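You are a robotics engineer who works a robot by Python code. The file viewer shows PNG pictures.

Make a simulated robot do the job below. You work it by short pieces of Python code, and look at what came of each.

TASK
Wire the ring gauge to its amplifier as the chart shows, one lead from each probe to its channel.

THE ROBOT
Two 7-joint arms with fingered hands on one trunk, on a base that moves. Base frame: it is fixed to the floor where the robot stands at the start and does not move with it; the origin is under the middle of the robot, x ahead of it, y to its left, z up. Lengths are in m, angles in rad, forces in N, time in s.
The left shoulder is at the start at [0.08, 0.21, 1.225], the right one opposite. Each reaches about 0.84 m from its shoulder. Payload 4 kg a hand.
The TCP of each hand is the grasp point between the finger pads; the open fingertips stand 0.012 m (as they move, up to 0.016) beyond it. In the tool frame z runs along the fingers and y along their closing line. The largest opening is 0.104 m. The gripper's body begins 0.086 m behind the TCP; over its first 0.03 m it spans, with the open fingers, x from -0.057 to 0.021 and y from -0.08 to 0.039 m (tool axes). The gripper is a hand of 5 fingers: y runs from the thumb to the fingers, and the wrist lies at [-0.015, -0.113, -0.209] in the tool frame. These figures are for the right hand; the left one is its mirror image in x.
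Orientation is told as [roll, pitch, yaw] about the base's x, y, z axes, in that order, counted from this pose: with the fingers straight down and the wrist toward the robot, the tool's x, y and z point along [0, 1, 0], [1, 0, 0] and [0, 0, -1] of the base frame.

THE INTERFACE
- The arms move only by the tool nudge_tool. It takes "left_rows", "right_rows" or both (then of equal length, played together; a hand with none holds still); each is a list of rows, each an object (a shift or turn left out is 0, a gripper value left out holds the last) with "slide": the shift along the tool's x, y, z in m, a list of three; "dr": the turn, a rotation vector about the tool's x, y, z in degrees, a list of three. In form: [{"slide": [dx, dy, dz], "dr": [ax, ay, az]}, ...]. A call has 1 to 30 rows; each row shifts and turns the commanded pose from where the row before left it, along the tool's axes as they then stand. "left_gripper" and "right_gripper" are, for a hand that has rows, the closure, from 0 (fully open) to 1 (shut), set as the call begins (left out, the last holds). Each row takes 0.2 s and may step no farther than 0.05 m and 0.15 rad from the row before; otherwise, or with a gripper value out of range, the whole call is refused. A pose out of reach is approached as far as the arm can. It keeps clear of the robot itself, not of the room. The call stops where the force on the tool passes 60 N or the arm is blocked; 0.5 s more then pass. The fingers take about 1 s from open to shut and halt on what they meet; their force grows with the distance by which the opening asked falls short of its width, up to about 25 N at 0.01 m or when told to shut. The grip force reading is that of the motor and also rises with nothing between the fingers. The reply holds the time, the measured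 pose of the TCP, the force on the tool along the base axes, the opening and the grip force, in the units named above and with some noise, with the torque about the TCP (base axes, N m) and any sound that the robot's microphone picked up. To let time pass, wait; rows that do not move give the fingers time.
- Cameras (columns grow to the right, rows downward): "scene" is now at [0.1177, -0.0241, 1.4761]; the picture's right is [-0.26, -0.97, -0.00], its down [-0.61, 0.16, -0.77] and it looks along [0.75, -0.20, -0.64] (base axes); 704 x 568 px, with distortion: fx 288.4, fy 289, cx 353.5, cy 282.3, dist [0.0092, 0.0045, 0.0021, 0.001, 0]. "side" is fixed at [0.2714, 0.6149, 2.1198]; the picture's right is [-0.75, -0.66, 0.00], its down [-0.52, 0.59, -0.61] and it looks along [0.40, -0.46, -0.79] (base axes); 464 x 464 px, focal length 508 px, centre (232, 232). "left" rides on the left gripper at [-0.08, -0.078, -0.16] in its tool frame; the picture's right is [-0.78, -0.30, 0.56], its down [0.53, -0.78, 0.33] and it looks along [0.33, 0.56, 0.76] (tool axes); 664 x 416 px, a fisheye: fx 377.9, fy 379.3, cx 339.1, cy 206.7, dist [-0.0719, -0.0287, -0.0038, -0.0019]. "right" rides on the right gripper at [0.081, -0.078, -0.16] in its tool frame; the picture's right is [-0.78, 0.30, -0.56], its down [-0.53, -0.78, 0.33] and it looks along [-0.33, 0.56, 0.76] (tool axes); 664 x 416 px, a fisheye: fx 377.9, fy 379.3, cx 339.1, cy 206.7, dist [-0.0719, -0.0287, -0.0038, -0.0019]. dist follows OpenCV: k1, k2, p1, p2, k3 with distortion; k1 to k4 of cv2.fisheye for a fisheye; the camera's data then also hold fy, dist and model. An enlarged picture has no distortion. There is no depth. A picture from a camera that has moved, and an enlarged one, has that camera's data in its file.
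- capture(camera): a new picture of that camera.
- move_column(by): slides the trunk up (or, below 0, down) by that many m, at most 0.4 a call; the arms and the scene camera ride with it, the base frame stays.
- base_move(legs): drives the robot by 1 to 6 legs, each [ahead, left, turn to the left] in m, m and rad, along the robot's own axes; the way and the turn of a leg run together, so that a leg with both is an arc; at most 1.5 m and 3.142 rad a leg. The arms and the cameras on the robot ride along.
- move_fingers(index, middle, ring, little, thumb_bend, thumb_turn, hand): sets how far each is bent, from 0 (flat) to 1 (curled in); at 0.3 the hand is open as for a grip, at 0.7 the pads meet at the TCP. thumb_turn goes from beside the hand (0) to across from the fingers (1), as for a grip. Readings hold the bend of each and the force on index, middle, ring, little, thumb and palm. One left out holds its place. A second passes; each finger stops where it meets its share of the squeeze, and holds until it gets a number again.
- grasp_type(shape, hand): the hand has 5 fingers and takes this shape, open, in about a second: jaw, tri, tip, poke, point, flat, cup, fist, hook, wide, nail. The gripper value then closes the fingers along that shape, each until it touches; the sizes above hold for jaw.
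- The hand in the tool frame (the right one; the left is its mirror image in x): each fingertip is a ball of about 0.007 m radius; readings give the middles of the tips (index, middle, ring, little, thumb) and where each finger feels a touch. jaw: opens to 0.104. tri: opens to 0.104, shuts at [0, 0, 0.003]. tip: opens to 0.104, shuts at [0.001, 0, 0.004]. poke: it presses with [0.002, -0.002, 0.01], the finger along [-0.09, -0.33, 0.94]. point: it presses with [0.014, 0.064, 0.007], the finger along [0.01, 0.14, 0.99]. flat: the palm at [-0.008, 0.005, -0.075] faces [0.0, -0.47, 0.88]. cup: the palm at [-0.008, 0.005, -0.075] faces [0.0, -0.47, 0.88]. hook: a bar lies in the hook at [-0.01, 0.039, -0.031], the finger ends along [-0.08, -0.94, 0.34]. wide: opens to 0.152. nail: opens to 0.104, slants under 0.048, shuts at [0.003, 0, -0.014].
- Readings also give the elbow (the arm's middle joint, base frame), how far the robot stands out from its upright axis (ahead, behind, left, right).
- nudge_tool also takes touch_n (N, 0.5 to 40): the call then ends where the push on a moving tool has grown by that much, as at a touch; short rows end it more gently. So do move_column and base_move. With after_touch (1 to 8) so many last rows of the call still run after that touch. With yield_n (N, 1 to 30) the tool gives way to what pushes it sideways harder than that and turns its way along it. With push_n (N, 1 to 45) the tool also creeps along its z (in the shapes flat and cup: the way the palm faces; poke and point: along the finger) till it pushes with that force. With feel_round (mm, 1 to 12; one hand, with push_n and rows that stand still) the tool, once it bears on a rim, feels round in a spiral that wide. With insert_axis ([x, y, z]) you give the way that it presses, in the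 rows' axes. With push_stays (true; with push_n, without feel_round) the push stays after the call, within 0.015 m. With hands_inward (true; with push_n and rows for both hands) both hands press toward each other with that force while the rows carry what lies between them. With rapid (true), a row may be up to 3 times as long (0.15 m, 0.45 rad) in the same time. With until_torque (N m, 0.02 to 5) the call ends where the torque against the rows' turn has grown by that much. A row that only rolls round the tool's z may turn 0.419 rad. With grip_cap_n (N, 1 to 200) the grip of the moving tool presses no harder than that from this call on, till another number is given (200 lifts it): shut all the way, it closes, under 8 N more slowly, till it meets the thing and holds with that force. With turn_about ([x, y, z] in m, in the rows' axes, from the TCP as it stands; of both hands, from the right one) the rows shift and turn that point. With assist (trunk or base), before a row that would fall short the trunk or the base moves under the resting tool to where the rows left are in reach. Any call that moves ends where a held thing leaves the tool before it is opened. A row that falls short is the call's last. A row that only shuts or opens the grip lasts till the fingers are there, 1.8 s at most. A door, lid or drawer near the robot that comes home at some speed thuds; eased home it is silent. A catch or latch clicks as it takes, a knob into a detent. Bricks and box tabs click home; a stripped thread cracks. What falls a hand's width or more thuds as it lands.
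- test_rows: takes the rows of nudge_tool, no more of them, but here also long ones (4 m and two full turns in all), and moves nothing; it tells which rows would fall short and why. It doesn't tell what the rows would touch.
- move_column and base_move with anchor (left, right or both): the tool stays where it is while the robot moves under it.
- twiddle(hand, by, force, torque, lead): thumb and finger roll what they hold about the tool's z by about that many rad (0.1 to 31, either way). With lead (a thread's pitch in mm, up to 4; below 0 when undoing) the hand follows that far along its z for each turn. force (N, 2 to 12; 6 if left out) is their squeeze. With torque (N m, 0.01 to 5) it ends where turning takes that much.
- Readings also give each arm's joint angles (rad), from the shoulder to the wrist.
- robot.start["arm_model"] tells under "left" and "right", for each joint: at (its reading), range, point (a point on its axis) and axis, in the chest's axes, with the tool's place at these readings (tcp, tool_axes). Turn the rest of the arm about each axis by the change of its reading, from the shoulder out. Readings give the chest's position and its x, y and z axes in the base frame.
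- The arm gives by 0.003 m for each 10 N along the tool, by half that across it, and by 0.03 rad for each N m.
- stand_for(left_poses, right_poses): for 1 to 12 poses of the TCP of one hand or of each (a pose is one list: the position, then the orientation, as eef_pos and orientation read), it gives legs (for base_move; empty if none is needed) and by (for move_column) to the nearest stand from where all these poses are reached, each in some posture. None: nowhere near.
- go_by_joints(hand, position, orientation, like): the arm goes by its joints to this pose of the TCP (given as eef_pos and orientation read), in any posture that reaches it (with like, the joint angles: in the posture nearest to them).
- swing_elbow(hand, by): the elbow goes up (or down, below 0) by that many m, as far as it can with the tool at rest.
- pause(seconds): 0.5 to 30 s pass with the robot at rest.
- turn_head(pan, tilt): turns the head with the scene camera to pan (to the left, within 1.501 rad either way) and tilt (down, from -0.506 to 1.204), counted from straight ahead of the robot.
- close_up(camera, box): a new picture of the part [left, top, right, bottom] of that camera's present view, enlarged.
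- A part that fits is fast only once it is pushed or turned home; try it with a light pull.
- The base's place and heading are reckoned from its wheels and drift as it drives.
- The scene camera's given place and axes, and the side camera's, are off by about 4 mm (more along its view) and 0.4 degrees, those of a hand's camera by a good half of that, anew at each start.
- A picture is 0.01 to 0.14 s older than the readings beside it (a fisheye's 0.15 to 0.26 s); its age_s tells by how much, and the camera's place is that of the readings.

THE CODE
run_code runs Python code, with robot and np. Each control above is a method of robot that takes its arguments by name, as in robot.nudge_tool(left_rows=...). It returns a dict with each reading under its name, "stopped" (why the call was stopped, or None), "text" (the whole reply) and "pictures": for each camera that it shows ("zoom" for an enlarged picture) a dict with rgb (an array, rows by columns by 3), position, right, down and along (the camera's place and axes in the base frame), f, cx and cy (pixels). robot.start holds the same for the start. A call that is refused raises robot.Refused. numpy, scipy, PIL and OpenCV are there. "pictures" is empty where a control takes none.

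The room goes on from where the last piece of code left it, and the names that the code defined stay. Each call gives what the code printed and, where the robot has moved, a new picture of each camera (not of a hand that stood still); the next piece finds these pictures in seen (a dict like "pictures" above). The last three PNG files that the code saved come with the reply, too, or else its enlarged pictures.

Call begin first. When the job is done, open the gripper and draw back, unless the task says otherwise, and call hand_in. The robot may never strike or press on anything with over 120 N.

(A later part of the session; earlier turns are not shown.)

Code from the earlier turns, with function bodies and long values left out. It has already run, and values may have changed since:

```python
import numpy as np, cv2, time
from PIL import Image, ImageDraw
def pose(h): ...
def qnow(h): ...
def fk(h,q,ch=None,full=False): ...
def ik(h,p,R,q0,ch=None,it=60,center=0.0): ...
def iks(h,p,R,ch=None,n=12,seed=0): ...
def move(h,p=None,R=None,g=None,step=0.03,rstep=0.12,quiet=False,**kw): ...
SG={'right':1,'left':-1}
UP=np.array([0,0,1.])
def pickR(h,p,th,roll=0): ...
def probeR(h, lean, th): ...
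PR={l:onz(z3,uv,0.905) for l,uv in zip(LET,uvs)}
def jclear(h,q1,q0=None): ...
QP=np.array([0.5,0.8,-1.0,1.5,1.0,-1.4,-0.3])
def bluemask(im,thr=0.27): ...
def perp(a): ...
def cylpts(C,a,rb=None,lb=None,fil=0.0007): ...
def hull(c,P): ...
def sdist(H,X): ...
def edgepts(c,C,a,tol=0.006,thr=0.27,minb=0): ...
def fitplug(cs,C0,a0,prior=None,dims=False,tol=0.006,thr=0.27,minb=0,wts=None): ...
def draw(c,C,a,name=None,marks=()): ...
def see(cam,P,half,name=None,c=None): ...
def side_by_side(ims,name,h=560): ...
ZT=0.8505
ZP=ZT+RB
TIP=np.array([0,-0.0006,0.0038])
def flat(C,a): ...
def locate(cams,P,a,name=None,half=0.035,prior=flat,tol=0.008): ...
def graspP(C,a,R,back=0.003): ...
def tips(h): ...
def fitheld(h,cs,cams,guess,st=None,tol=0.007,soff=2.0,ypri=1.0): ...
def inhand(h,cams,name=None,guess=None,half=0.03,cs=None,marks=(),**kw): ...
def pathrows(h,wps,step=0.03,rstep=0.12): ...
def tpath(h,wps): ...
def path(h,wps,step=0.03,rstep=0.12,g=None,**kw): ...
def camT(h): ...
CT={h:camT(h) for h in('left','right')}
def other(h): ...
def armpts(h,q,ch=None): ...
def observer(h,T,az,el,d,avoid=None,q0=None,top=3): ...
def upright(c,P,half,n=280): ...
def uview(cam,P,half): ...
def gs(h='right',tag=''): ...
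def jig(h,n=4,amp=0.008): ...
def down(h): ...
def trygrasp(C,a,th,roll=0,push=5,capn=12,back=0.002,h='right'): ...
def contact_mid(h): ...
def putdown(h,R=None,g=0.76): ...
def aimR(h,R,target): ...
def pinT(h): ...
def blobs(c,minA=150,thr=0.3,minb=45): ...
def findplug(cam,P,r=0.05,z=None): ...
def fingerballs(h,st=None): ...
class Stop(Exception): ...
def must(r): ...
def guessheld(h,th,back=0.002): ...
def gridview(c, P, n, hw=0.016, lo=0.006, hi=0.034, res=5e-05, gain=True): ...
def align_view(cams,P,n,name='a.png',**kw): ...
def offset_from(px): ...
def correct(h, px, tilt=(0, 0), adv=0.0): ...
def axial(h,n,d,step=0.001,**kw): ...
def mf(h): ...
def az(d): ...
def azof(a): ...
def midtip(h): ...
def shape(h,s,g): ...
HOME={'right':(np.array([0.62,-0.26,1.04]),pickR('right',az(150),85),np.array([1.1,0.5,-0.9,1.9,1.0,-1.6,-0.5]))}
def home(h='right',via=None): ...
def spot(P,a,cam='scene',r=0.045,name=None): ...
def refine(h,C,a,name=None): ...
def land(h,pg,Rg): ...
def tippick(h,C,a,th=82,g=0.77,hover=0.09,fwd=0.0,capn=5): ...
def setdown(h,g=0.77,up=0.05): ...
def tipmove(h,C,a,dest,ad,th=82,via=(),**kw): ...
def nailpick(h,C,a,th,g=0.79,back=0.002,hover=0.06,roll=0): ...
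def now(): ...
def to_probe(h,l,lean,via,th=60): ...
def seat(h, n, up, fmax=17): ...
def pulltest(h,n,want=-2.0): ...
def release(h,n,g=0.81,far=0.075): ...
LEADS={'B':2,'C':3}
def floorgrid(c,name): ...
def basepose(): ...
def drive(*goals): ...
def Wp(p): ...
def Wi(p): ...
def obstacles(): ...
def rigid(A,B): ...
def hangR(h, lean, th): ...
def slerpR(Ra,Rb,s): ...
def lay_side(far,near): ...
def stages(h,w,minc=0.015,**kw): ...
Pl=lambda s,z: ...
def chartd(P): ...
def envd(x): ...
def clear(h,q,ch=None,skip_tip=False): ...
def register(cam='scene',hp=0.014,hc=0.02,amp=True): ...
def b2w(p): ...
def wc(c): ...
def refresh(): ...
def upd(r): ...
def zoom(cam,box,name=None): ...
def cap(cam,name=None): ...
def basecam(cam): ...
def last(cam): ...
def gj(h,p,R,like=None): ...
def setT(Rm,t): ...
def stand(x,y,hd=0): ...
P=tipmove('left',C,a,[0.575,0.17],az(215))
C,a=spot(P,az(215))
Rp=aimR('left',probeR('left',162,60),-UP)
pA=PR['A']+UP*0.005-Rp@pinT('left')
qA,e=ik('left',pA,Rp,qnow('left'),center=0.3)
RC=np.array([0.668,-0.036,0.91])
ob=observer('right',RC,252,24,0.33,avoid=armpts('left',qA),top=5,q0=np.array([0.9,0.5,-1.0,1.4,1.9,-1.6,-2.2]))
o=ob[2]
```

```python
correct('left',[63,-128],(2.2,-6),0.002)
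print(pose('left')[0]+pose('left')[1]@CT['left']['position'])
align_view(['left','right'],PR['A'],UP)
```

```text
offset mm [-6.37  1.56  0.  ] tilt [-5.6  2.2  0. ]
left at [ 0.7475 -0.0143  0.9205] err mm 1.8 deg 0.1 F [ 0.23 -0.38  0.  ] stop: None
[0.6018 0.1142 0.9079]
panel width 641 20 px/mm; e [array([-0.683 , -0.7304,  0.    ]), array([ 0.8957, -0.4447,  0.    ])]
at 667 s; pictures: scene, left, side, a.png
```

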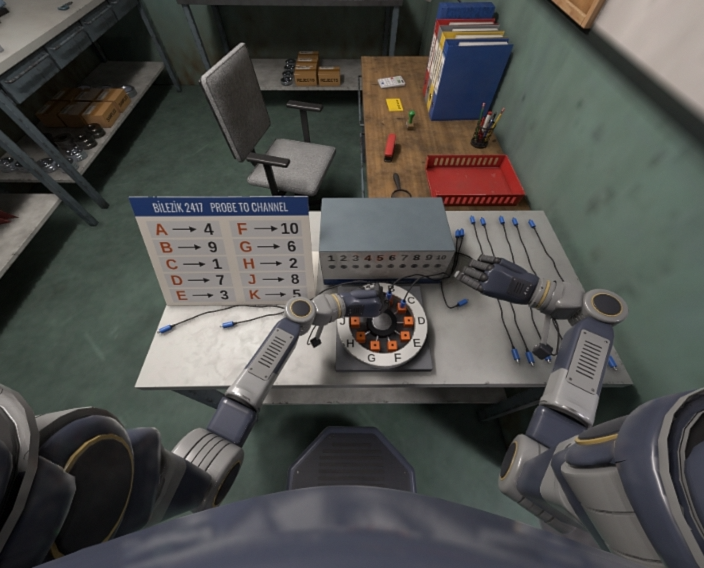

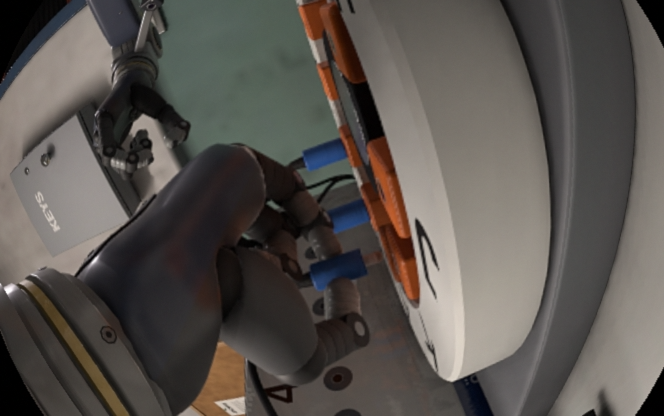

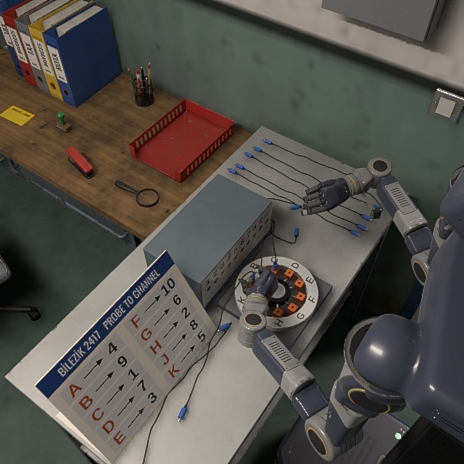

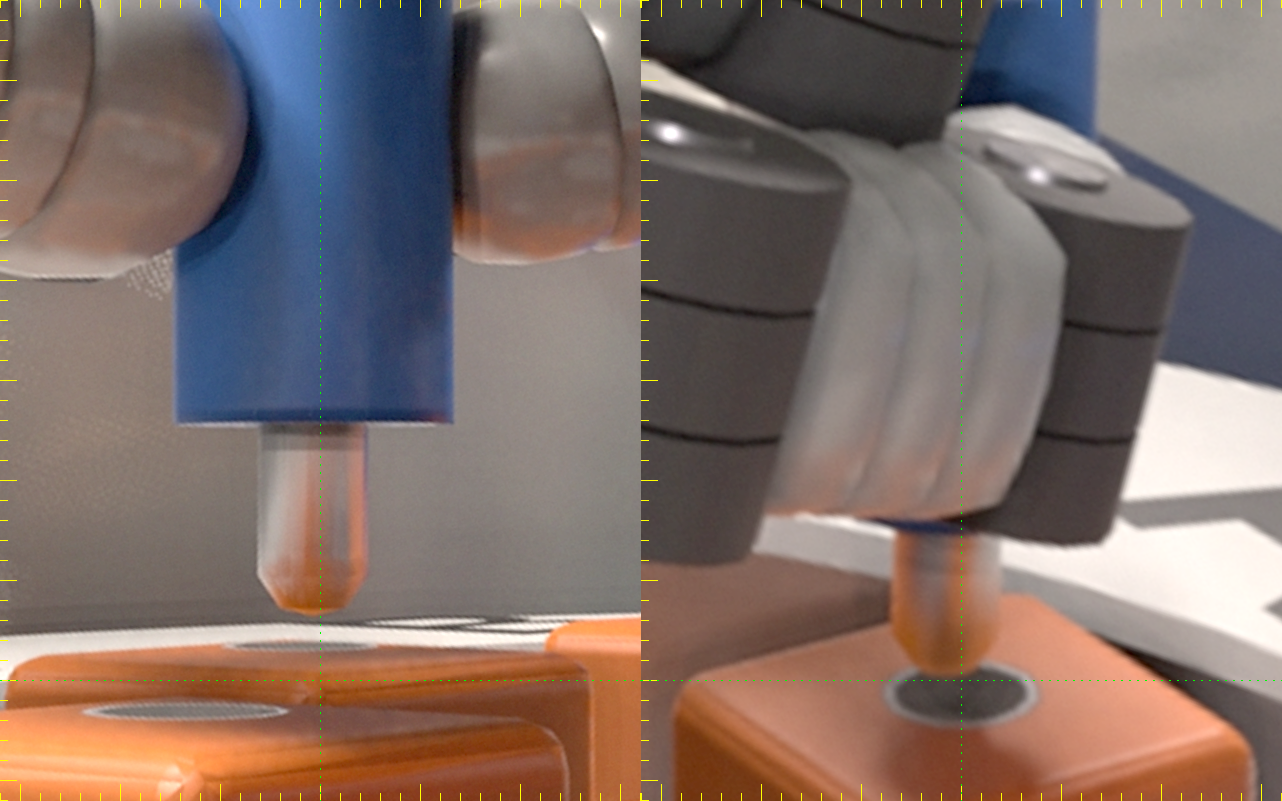

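```python
correct('left',[12,-17],(0,0),0.0)
if seat('left',UP,0.0017):
    pulltest('left',UP); release('left',UP)
side_by_side([uview('left',PR['A']+UP*0.02,0.05),uview('right',PR['A']+UP*0.02,0.05)],'b.png'); now()
LEADS['A']=10
```

```text
offset mm [-0.93  0.05  0.  ] tilt [0. 0. 0.]
left at [ 0.7477 -0.0145  0.9205] err mm 0.7 deg 0.1 F [-0.18 -0.32 -0.1 ] stop: None
  depth 2.1 push 2.0 side 0.3 grip [9.3, 0.1, 0.1, 0.0, 9.3, 0.1] 
  depth 4.2 push 3.9 side 0.6 grip [18.2, 0.0, 0.0, 0.0, 18.1, 0.1] 
  depth 4.8 push 5.5 side 0.4 grip [18.2, 0.0, 0.0, 0.1, 18.6, 0.0] 
  depth 6.0 push 7.7 side 0.4 grip [18.5, 0.0, 0.0, 0.0, 18.7, 0.1] 
  depth 7.0 push 9.5 side 0.4 grip [18.2, 0.0, 0.0, 0.0, 19.1, 0.0] 
  depth 9.4 push 9.1 side 0.3 grip [18.2, 0.0, 0.1, 0.0, 19.2, 0.0] 
   HEARD snap
  depth 11.6 push 9.9 side 0.9 grip [17.9, 0.1, 0.0, 0.1, 19.8, 0.0] 
  depth 11.8 push 12.6 side 1.3 grip [17.9, 0.0, 0.0, 0.0, 19.3, 0.0] 
snap True
pull -2.5 N after 2.6 mm
left at [0.6831 0.0068 1.0001] err mm 1.3 F [ 0.94 -0.43  0.2 ] gap 0.0189 q [ 0.36 -0.14 -0.56  1.73  1.09 -0.96 -2.58] stop: None
wall 03:35 sim 687.9
at 688 s; pictures: scene, left, side, b.png
```

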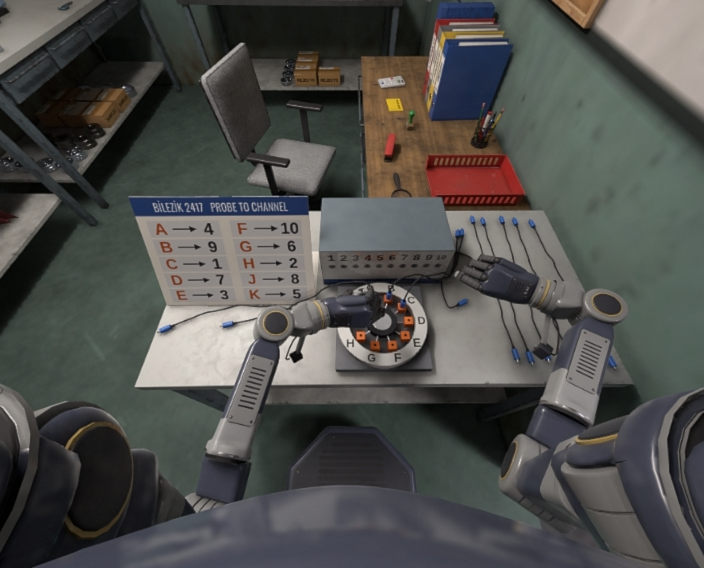

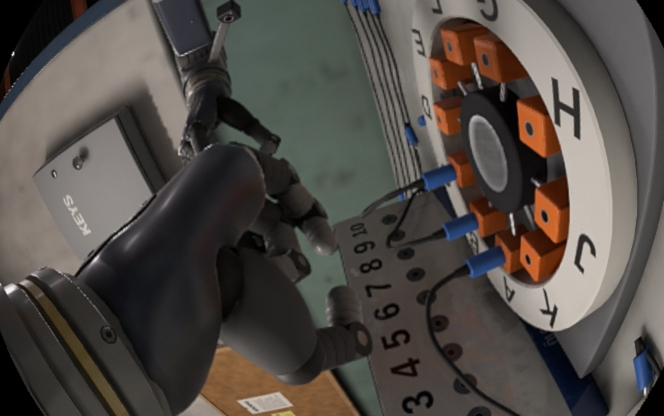

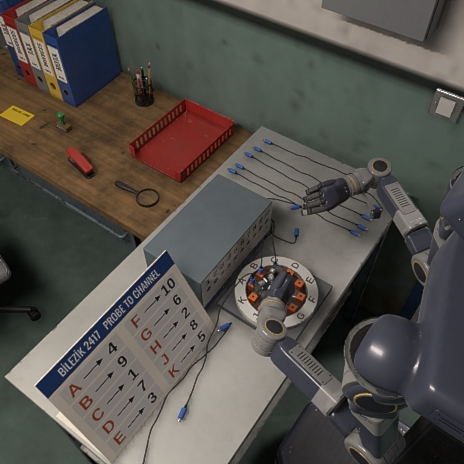

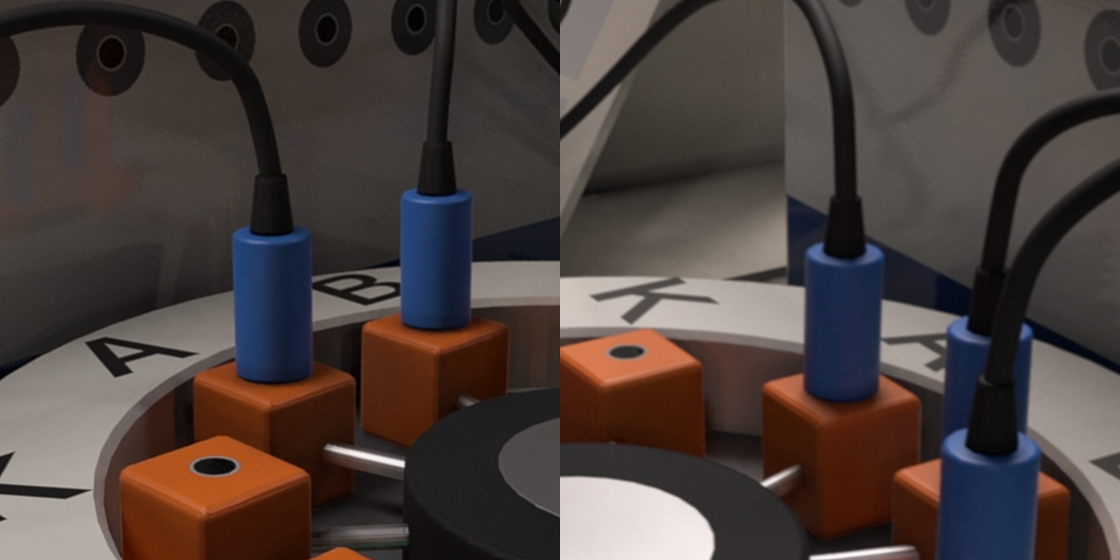

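```python
def handpts(h,p,R):
    s=SG[h]
    L=[([0,0,0.004],0.008),([0.006*s,0.035,-0.07],0.016),([0,-0.045,-0.07],0.018),([-0.045*s,0.02,-0.05],0.012),([-0.015*s,-0.03,-0.11],0.04),([0.081*s,-0.078,-0.16],0.028),([-0.015*s,-0.113,-0.209],0.05)]
    return [(p+R@np.array(a),r) for a,r in L]
must(path('left',[([0.60,0.15,1.08],pickR('left',az(225),85)),([0.50,0.45,1.10],pickR('left',az(240),85))],step=0.04,rstep=0.14))
C,a=spot([0.716,0.134,ZP],az(76),name='a.png')
for th in [65,72,80]:
    Rg=pickR('right',a,th); pg=C-Rg@TIP
    print(th,[(round(envd(x)[0]-r,3),envd(x)[1]) for x,r in handpts('right',pg,Rg)], ik('right',pg,Rg,QP,center=0.5))
see('scene',[0.63,0.24,ZP],0.17,'b.png')
```

```text
left at [0.5002 0.4531 1.0978] err mm 3.8 F [ 0.13 -0.39  0.  ] gap 0.0189 q [ 1.72  0.64 -0.75  1.81  1.27 -2.01 -0.9 ] stop: None
spot [0.7151 0.1334 0.8575] az 74 [(204, 0.51)] others []
65 [(-0.001, 'table'), (0.021, 'ring'), (0.036, 'ring'), (-0.02, 'ring'), (0.019, 'ring'), (0.124, 'chart'), (0.097, 'ring')] (array([-0.1546,  0.3198, -0.8156,  1.2002, -0.3983, -0.9271,  1.6747]), 8.303916788071462e-08)
72 [(-0.001, 'table'), (0.028, 'ring'), (0.044, 'ring'), (-0.014, 'ring'), (0.028, 'ring'), (0.116, 'chart'), (0.11, 'ring')] (array([-0.2345,  0.3997, -0.8081,  1.1518, -0.3491, -1.0667,  1.6365]), 6.538764411205315e-08)
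80 [(-0.001, 'table'), (0.025, 'chart'), (0.053, 'ring'), (-0.006, 'ring'), (0.039, 'ring'), (0.106, 'chart'), (0.125, 'ring')] (array([-0.3277,  0.4948, -0.7967,  1.0672, -0.2944, -1.203 ,  1.5957]), 6.027258299841918e-08)
at 693 s; pictures: scene, left, side, a.png, b.png
```

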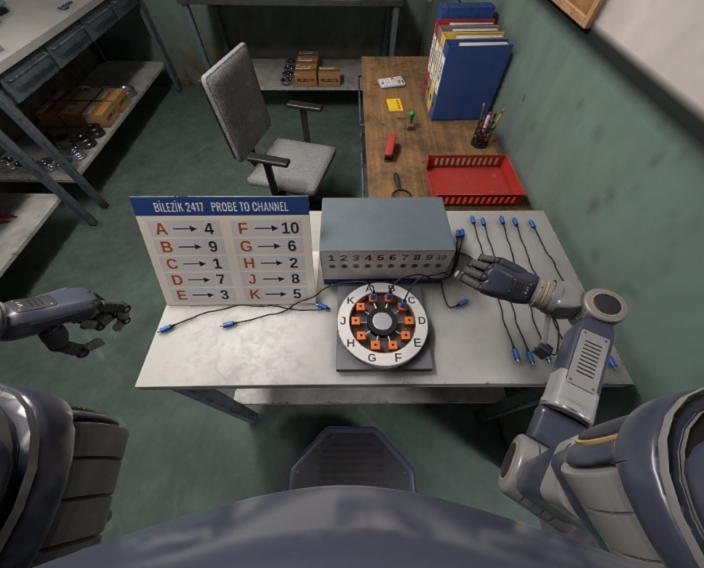

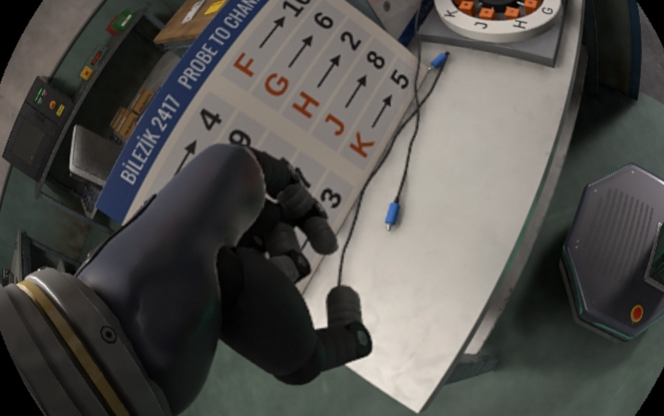

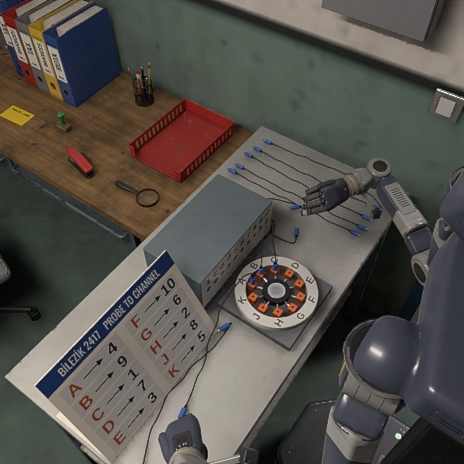

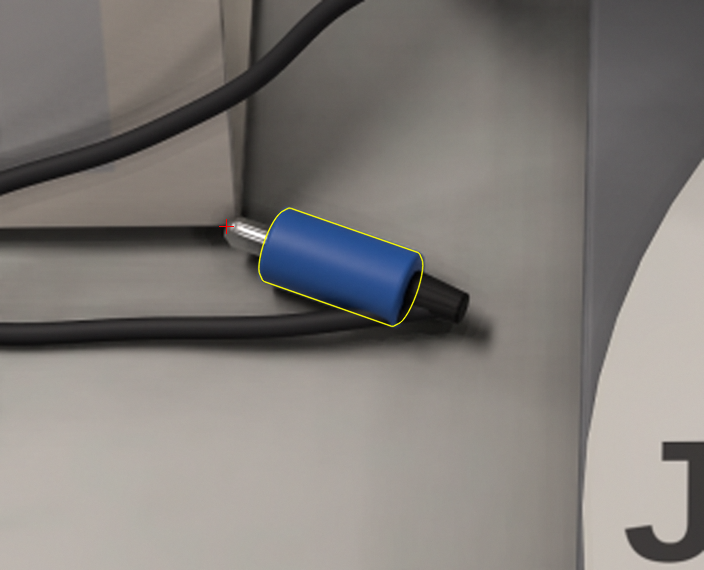

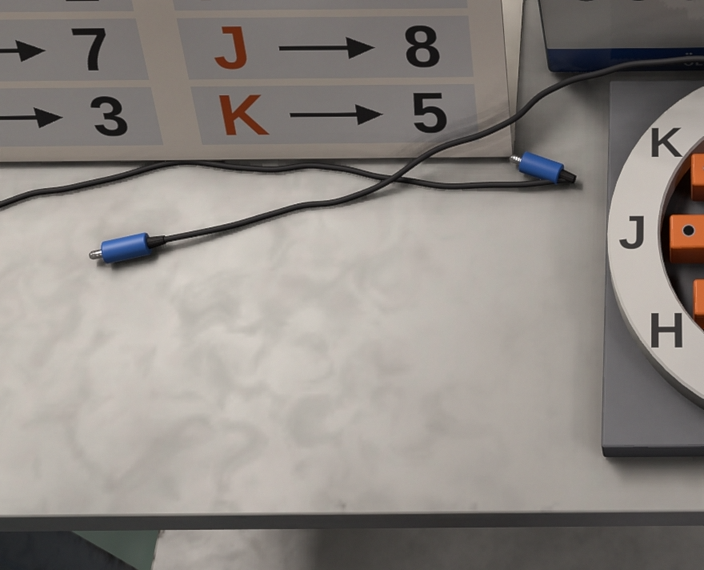

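```python
import re
src={}
for i in range(21):
    t=open(f'lib{i}.py').read()
    for m in re.finditer(r'(?ms)^def (\w+)\(.*?(?=^\S|\Z)',t):
        src[m.group(1)]=(i,m.group(0))
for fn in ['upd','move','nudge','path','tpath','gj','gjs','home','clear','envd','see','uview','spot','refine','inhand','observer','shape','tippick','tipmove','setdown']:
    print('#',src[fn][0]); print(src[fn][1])
```

```text
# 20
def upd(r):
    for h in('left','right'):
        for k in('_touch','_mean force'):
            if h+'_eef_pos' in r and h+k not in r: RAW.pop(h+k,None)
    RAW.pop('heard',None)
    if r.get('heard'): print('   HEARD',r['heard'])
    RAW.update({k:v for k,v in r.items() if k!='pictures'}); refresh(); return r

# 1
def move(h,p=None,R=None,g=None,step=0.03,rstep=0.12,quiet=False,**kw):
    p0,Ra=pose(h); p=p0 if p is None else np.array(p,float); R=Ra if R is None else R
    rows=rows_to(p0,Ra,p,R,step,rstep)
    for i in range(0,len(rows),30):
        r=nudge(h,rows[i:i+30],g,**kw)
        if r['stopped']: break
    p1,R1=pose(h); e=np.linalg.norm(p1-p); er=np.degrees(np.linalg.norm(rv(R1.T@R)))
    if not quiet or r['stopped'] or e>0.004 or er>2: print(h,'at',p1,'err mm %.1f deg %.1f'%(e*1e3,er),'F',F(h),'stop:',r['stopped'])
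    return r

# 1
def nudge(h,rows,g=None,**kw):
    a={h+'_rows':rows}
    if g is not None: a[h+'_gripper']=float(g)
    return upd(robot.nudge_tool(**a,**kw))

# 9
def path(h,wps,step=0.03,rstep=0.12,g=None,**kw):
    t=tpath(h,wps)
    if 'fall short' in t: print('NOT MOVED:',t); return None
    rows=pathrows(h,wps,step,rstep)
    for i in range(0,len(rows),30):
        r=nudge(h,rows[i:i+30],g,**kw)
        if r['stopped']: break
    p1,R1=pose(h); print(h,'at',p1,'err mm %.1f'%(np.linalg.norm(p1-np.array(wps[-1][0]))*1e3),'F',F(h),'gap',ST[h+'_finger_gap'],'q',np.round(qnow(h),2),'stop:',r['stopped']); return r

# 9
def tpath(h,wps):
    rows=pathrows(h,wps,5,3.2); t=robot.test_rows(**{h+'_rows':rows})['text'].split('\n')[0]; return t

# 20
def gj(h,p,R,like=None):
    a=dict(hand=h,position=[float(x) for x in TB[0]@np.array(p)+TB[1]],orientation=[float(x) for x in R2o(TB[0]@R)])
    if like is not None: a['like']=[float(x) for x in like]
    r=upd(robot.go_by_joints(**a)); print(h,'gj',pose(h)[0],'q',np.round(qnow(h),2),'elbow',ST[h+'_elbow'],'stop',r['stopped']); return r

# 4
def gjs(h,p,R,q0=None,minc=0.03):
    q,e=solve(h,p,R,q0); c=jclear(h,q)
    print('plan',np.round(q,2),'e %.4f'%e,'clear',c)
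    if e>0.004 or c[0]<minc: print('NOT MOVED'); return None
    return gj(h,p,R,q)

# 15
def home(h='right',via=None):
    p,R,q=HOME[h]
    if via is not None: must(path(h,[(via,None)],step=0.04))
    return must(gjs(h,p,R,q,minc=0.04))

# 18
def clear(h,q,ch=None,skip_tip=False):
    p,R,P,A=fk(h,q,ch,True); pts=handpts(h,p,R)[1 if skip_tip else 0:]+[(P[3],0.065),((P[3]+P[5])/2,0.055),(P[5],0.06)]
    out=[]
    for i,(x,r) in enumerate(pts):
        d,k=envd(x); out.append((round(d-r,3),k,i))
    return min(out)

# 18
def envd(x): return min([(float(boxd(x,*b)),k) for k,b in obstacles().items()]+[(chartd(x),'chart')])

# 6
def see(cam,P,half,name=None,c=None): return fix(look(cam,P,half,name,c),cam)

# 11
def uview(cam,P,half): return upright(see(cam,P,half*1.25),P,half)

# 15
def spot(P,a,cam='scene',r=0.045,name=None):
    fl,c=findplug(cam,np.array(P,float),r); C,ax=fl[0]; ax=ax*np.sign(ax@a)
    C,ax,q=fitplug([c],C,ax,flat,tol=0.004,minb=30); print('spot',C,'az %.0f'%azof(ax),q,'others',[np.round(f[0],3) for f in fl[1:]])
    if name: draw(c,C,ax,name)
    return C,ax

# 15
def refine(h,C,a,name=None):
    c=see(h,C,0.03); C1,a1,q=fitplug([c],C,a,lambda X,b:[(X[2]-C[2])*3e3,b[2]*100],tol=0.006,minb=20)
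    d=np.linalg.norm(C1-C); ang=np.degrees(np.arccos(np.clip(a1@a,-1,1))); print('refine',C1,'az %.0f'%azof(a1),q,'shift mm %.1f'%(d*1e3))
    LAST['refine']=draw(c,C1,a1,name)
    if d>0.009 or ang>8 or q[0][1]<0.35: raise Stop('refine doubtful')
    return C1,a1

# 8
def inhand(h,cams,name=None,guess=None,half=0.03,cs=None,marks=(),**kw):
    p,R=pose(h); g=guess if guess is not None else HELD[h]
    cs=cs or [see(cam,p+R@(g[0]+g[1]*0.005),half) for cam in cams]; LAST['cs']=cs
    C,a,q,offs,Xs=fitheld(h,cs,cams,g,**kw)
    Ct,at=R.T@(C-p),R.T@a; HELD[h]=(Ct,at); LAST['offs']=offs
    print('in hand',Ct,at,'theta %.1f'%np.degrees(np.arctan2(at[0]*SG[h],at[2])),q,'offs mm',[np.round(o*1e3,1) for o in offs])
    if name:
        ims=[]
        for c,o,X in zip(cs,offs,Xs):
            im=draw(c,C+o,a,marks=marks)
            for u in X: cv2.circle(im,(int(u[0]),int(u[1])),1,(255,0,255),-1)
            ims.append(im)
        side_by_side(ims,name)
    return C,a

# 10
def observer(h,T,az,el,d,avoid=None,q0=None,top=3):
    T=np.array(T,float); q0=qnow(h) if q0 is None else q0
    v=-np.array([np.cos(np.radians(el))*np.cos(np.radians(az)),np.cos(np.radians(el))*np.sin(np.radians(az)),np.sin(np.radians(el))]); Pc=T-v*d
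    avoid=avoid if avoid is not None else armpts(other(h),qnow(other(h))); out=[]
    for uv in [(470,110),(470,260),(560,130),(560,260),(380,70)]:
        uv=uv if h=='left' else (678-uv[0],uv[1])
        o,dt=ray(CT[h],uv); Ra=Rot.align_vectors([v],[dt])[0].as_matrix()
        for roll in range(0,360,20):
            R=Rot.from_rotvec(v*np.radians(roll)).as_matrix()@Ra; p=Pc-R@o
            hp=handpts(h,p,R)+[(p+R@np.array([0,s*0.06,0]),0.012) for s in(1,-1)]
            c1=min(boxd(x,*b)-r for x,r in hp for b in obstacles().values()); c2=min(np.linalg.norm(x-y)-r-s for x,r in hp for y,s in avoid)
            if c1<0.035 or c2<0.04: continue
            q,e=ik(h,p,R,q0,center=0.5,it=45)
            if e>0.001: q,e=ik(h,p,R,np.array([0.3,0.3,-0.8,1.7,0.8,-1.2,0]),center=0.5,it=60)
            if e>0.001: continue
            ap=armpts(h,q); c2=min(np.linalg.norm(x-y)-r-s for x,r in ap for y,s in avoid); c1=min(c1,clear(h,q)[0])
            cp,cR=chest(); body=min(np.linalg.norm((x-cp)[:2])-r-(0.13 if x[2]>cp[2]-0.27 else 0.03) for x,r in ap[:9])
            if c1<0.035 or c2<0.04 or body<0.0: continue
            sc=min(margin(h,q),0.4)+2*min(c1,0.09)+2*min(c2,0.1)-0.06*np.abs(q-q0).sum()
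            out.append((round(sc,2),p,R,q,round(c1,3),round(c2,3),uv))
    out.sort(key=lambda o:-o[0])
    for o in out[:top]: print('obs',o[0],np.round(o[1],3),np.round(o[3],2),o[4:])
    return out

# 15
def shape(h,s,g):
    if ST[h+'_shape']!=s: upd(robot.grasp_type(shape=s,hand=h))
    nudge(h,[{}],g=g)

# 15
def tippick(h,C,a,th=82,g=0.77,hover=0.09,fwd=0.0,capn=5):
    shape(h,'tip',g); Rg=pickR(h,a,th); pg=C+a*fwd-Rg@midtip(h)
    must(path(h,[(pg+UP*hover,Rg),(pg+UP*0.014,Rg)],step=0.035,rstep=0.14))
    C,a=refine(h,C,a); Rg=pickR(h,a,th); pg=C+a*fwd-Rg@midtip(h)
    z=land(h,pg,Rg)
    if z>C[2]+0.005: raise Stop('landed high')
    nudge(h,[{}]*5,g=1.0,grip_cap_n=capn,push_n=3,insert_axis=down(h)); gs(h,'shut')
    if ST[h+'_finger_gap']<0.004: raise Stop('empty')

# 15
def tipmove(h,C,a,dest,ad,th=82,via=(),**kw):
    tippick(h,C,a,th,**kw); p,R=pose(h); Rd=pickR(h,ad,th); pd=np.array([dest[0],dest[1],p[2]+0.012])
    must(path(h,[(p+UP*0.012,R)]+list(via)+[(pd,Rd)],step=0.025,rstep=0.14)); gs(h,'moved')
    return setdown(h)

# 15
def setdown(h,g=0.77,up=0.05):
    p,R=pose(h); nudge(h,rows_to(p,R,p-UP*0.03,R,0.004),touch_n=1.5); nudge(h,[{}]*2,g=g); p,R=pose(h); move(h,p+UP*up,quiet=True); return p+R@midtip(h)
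at 693 s; pictures: none, as the robot has not moved
```

```python
c=cap('scene'); Image.fromarray(c['rgb']).resize((1408,1136),Image.LANCZOS).save('s.png')
c=see('scene',np.array([0.66,0.25,ZT]),0.25,'s2.png')
print(now())
```

```text
wall 03:37 sim 693.0
None
at 693 s; pictures: s.png, s2.png
```

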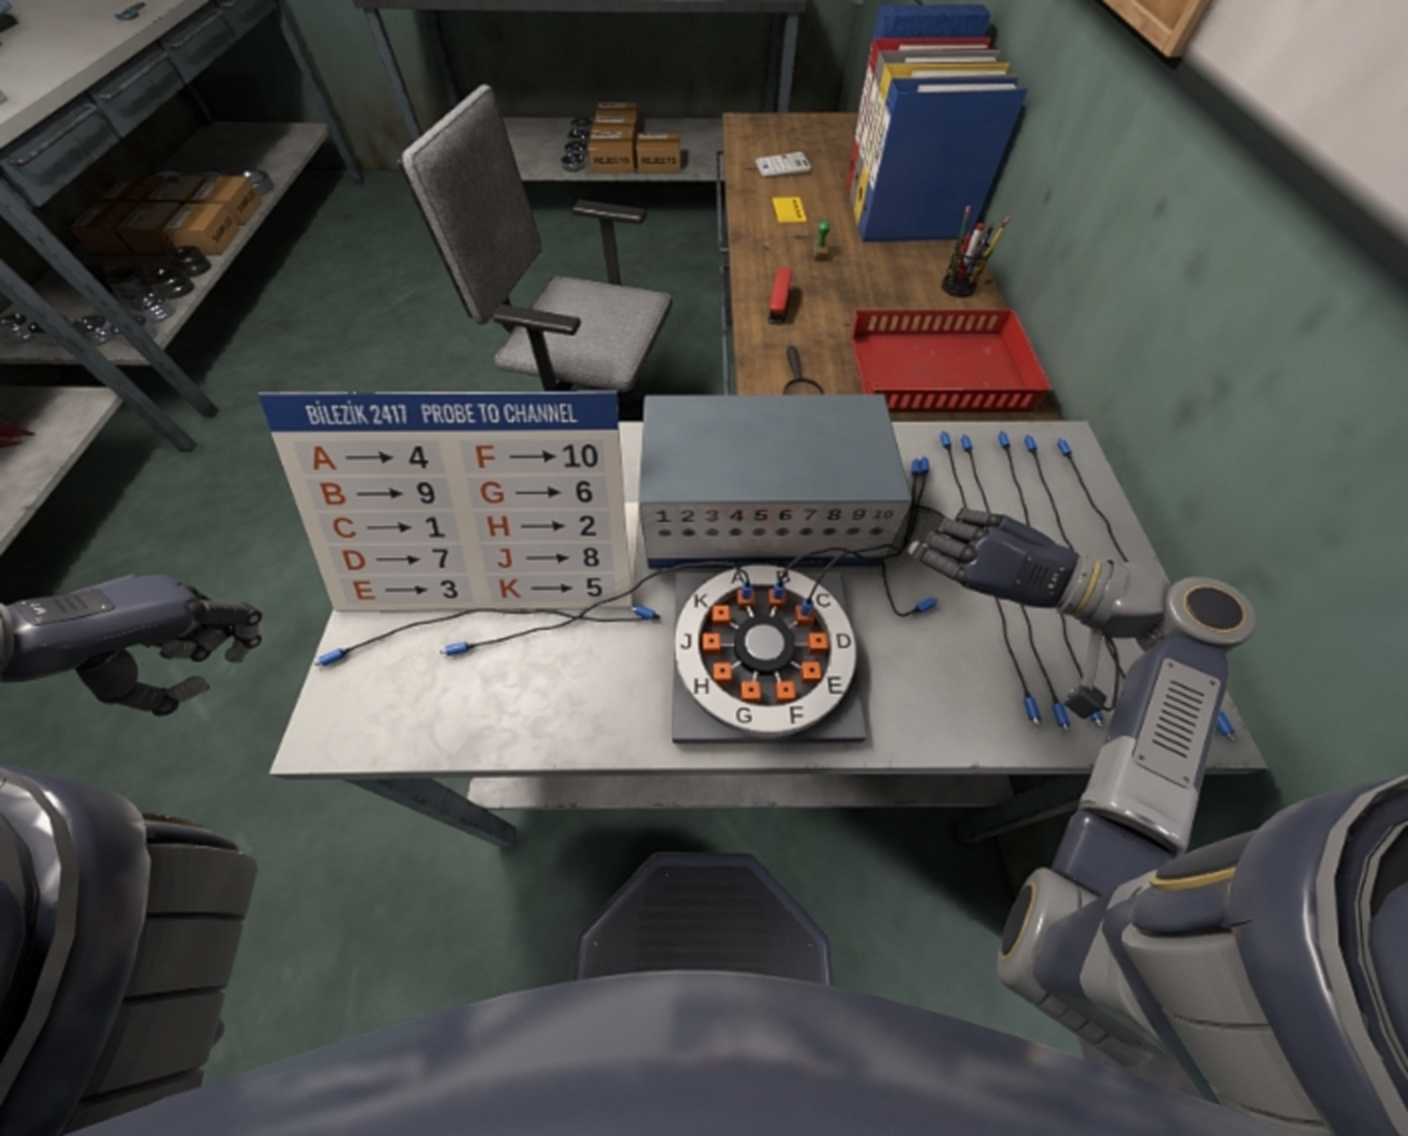

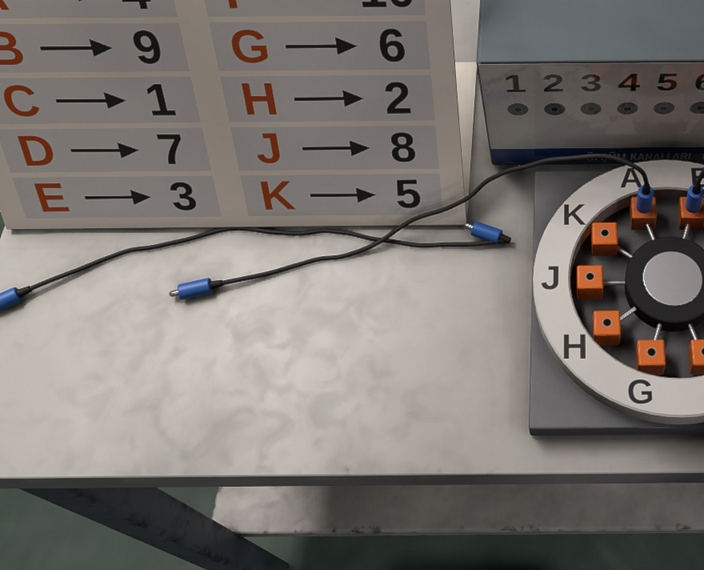

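```python
C,a=spot(np.array([0.715,0.133,ZP]),az(74),name='a.png')
print(HOME['right'][0], qnow('right'))
h='right'
for th in (78,82,86):
    Rg=pickR(h,a,th); pg=C-Rg@np.array([0.001,0,0.004])
    qs=iks(h,pg,Rg)
    for q in qs[:2]:
        p_,R_,P_,A_=fk(h,q,None,True)
        print(th,np.round(q,2),[(round(envd(x)[0]-r,3),envd(x)[1]) for x,r in handpts(h,p_,R_)])
print(obstacles())
```

```text
spot [0.7151 0.1334 0.8575] az 74 [(204, 0.51)] others []
[ 0.62 -0.26  1.04] [ 1.234  0.288 -0.66   1.449  1.648 -1.651 -2.176]
78 [-0.63  0.39 -0.25  1.1  -0.5  -1.11  1.45] [(-0.001, 'table'), (0.029, 'chart'), (0.051, 'ring'), (-0.008, 'ring'), (0.036, 'ring'), (0.109, 'chart'), (0.122, 'ring')]
78 [-1.01  0.4   0.35  1.1  -0.68 -1.03  1.31] [(-0.001, 'table'), (0.029, 'chart'), (0.051, 'ring'), (-0.008, 'ring'), (0.036, 'ring'), (0.109, 'chart'), (0.122, 'ring')]
82 [-0.68  0.43 -0.2   1.05 -0.52 -1.17  1.42] [(-0.001, 'table'), (0.024, 'chart'), (0.055, 'ring'), (-0.004, 'ring'), (0.042, 'ring'), (0.104, 'chart'), (0.129, 'ring')]
82 [-1.03  0.45  0.38  1.05 -0.72 -1.08  1.28] [(-0.001, 'table'), (0.024, 'chart'), (0.055, 'ring'), (-0.004, 'ring'), (0.042, 'ring'), (0.104, 'chart'), (0.129, 'ring')]
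86 [-1.04  0.5   0.41  0.99 -0.78 -1.13  1.26] [(-0.001, 'table'), (0.019, 'chart'), (0.06, 'ring'), (0.0, 'ring'), (0.047, 'ring'), (0.098, 'chart'), (0.136, 'ring')]
86 [-0.72  0.48 -0.16  0.99 -0.54 -1.22  1.39] [(-0.001, 'table'), (0.019, 'chart'), (0.06, 'ring'), (0.0, 'ring'), (0.047, 'ring'), (0.098, 'chart'), (0.136, 'ring')]
{'table': (array([0.815 , 0.    , 0.8305]), array([0.3  , 0.605, 0.02 ])), 'amp': (array([ 0.907, -0.023,  0.928]), array([0.1  , 0.177, 0.078])), 'ring': (array([ 0.669, -0.036,  0.872]), array([0.105, 0.105, 0.025])), 'wall': (array([ 1.2 , -0.78,  1.  ]), array([0.85, 0.15, 1.  ])), 'cab': (array([ 0.83, -0.62,  1.65]), array([0.19, 0.07, 0.27])), 'chartback': (array([0.84 , 0.375, 0.91 ]), array([0.035, 0.2  , 0.06 ]))}
at 693 s; pictures: a.png
```

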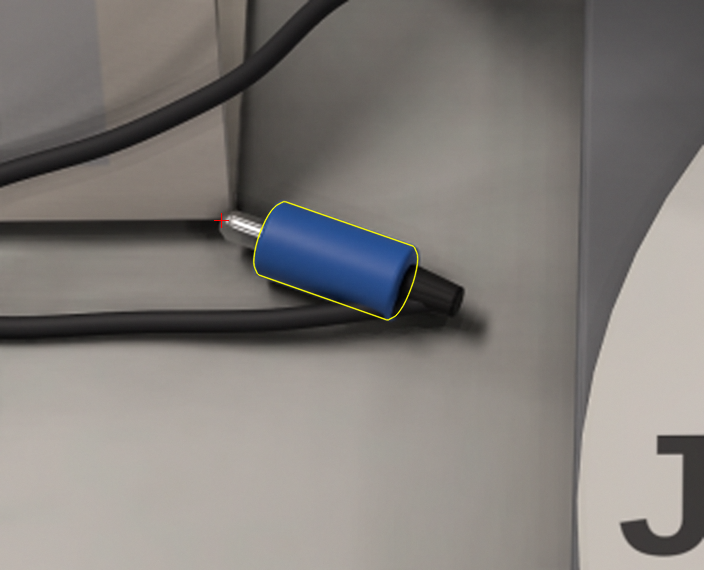

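```python
h='right'
p,R=pose(h); must(path(h,[(p+np.array([-0.04,-0.03,0.03]),R)],step=0.04))
home()
shape(h,'tip',0.77)
Rg=pickR(h,a,86); pg=C-Rg@midtip(h)
print(tpath(h,[(np.array([0.62,-0.05,1.08]),slerpR(pose(h)[1],Rg,0.5)),(pg+UP*0.16,Rg),(pg,Rg)]))
```

```text
right at [ 0.6815 -0.2254  1.0833] err mm 1.0 F [-0.38 -0.23  0.5 ] gap 0.0203 q [ 1.35  0.26 -0.6   1.57  1.66 -1.82 -2.08] stop: None
plan [ 1.69  0.86 -1.46  1.83  1.45 -1.48 -0.87] e 0.0000 clear (0.154, 'amp', 0)
right gj [ 0.6209 -0.2605  1.0394] q [ 1.69  0.82 -1.43  1.84  1.42 -1.53 -0.87] elbow [ 0.31  -0.41   1.148] stop None
every row is in reach
at 700 s; pictures: scene, right, side
```

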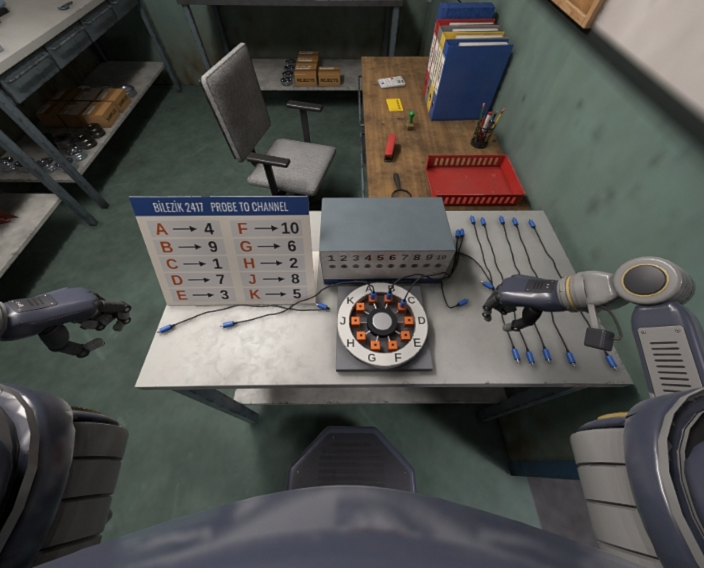

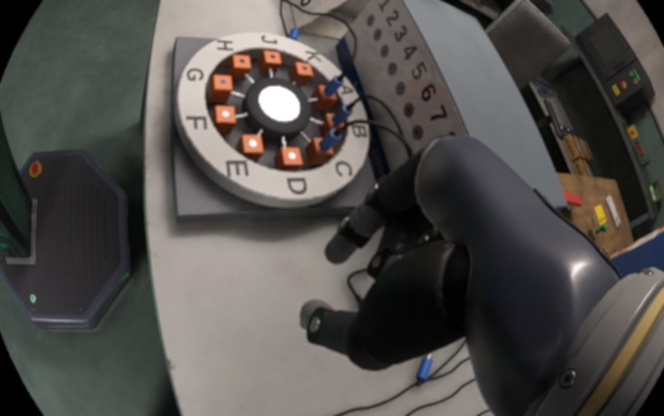

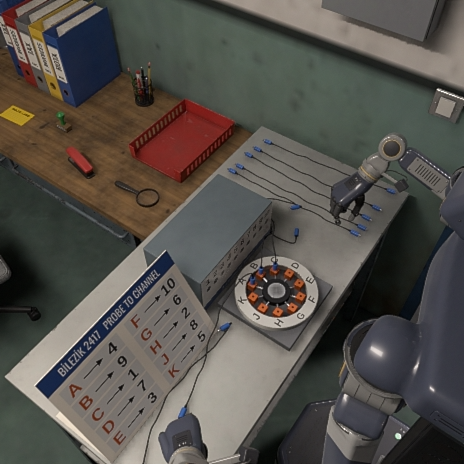

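```python
Rg=pickR(h,a,84); pg=C-Rg@midtip(h)
stages(h,[(np.array([0.62,-0.05,1.06]),slerpR(pose(h)[1],Rg,0.5)),(pg+np.array([-0.03,0,0.13]),Rg),(pg+UP*0.05,Rg)],step=0.035,rstep=0.14)
side_by_side([uview('scene',C+UP*0.03,0.09)['rgb'],uview('right',C,0.07)['rgb']],'a.png')
```

```text
right at [ 0.62   -0.048   1.0607] err mm 2.1 F [ 0.13 -0.39  0.8 ] gap 0.0238 q [ 1.15  0.39 -1.6   2.26  0.29 -1.56  0.43] stop: None
   clear (0.176, 'amp', 2)
right at [0.6836 0.1308 0.9902] err mm 3.2 F [-0.41  0.17 -0.1 ] gap 0.0238 q [-0.2   0.68 -1.06  1.44 -0.06 -1.7   1.56] stop: None
   clear (0.078, 'amp', 0)
right at [0.7167 0.1331 0.9109] err mm 1.0 F [ 0.36  0.53 -0.1 ] gap 0.0238 q [-0.22  0.65 -1.05  1.17 -0.1  -1.42  1.61] stop: None
   clear (0.027, 'amp', 0)
Traceback (most recent call last):
  File "code93", line 3, in <module>
    side_by_side([uview('scene',C+UP*0.03,0.09)['rgb'],uview('right',C,0.07)['rgb']],'a.png')
                  ~~~~~~~~~~~~~~~~~~~~~~~~~~~~~^^^^^^^
IndexError: only integers, slices (`:`), ellipsis (`...`), numpy.newaxis (`None`) and integer or boolean arrays are valid indices
at 705 s; pictures: scene, right, side, 832_zoom.png
```

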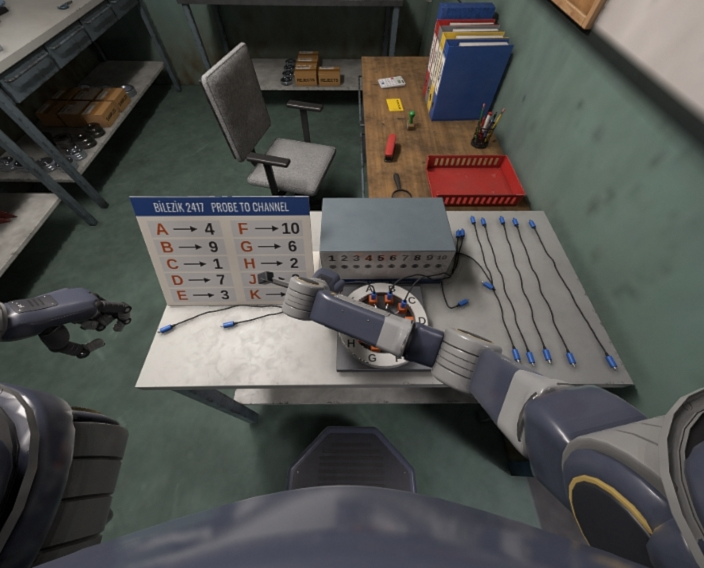

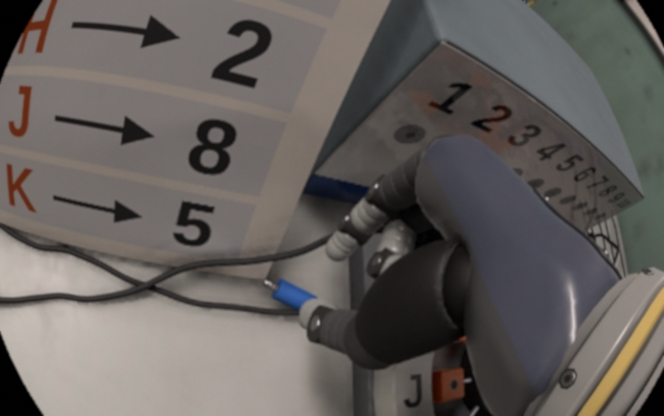

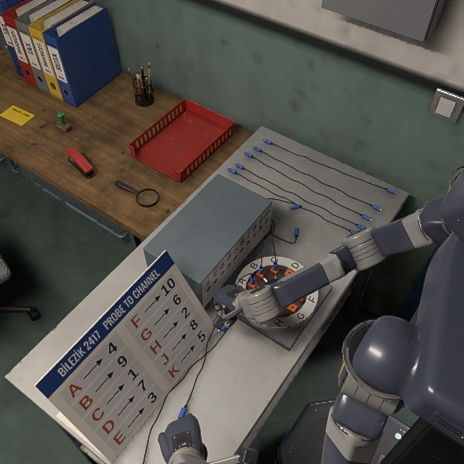

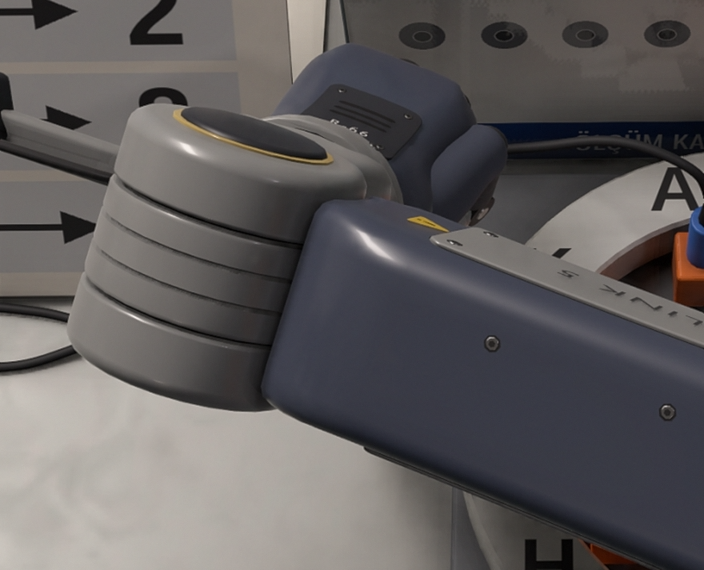

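```python
must(move(h,pg+UP*0.014,Rg,step=0.008,touch_n=2))
try:
    C1,a1=refine(h,C,a,'a.png')
except Stop as e: print('Stop',e)
gs(h)
Image.fromarray(uview('side',C+UP*0.02,0.09)).save('b.png')
```

```text
right at [0.7152 0.1339 0.8751] err mm 1.0 deg 0.2 F [ 0.26 -0.78  0.8 ] stop: None
refine [0.7145 0.1325 0.8574] az 74 [(192, 0.61)] shift mm 1.1
 gap 0.0238 f [0.0, 0.0, 0.0, 0.0, 0.0, 0.1] tips [-0.0004  0.0179  0.0035] [-0.0001 -0.0192  0.003 ] touch None
at 707 s; pictures: scene, right, side, a.png, b.png
```

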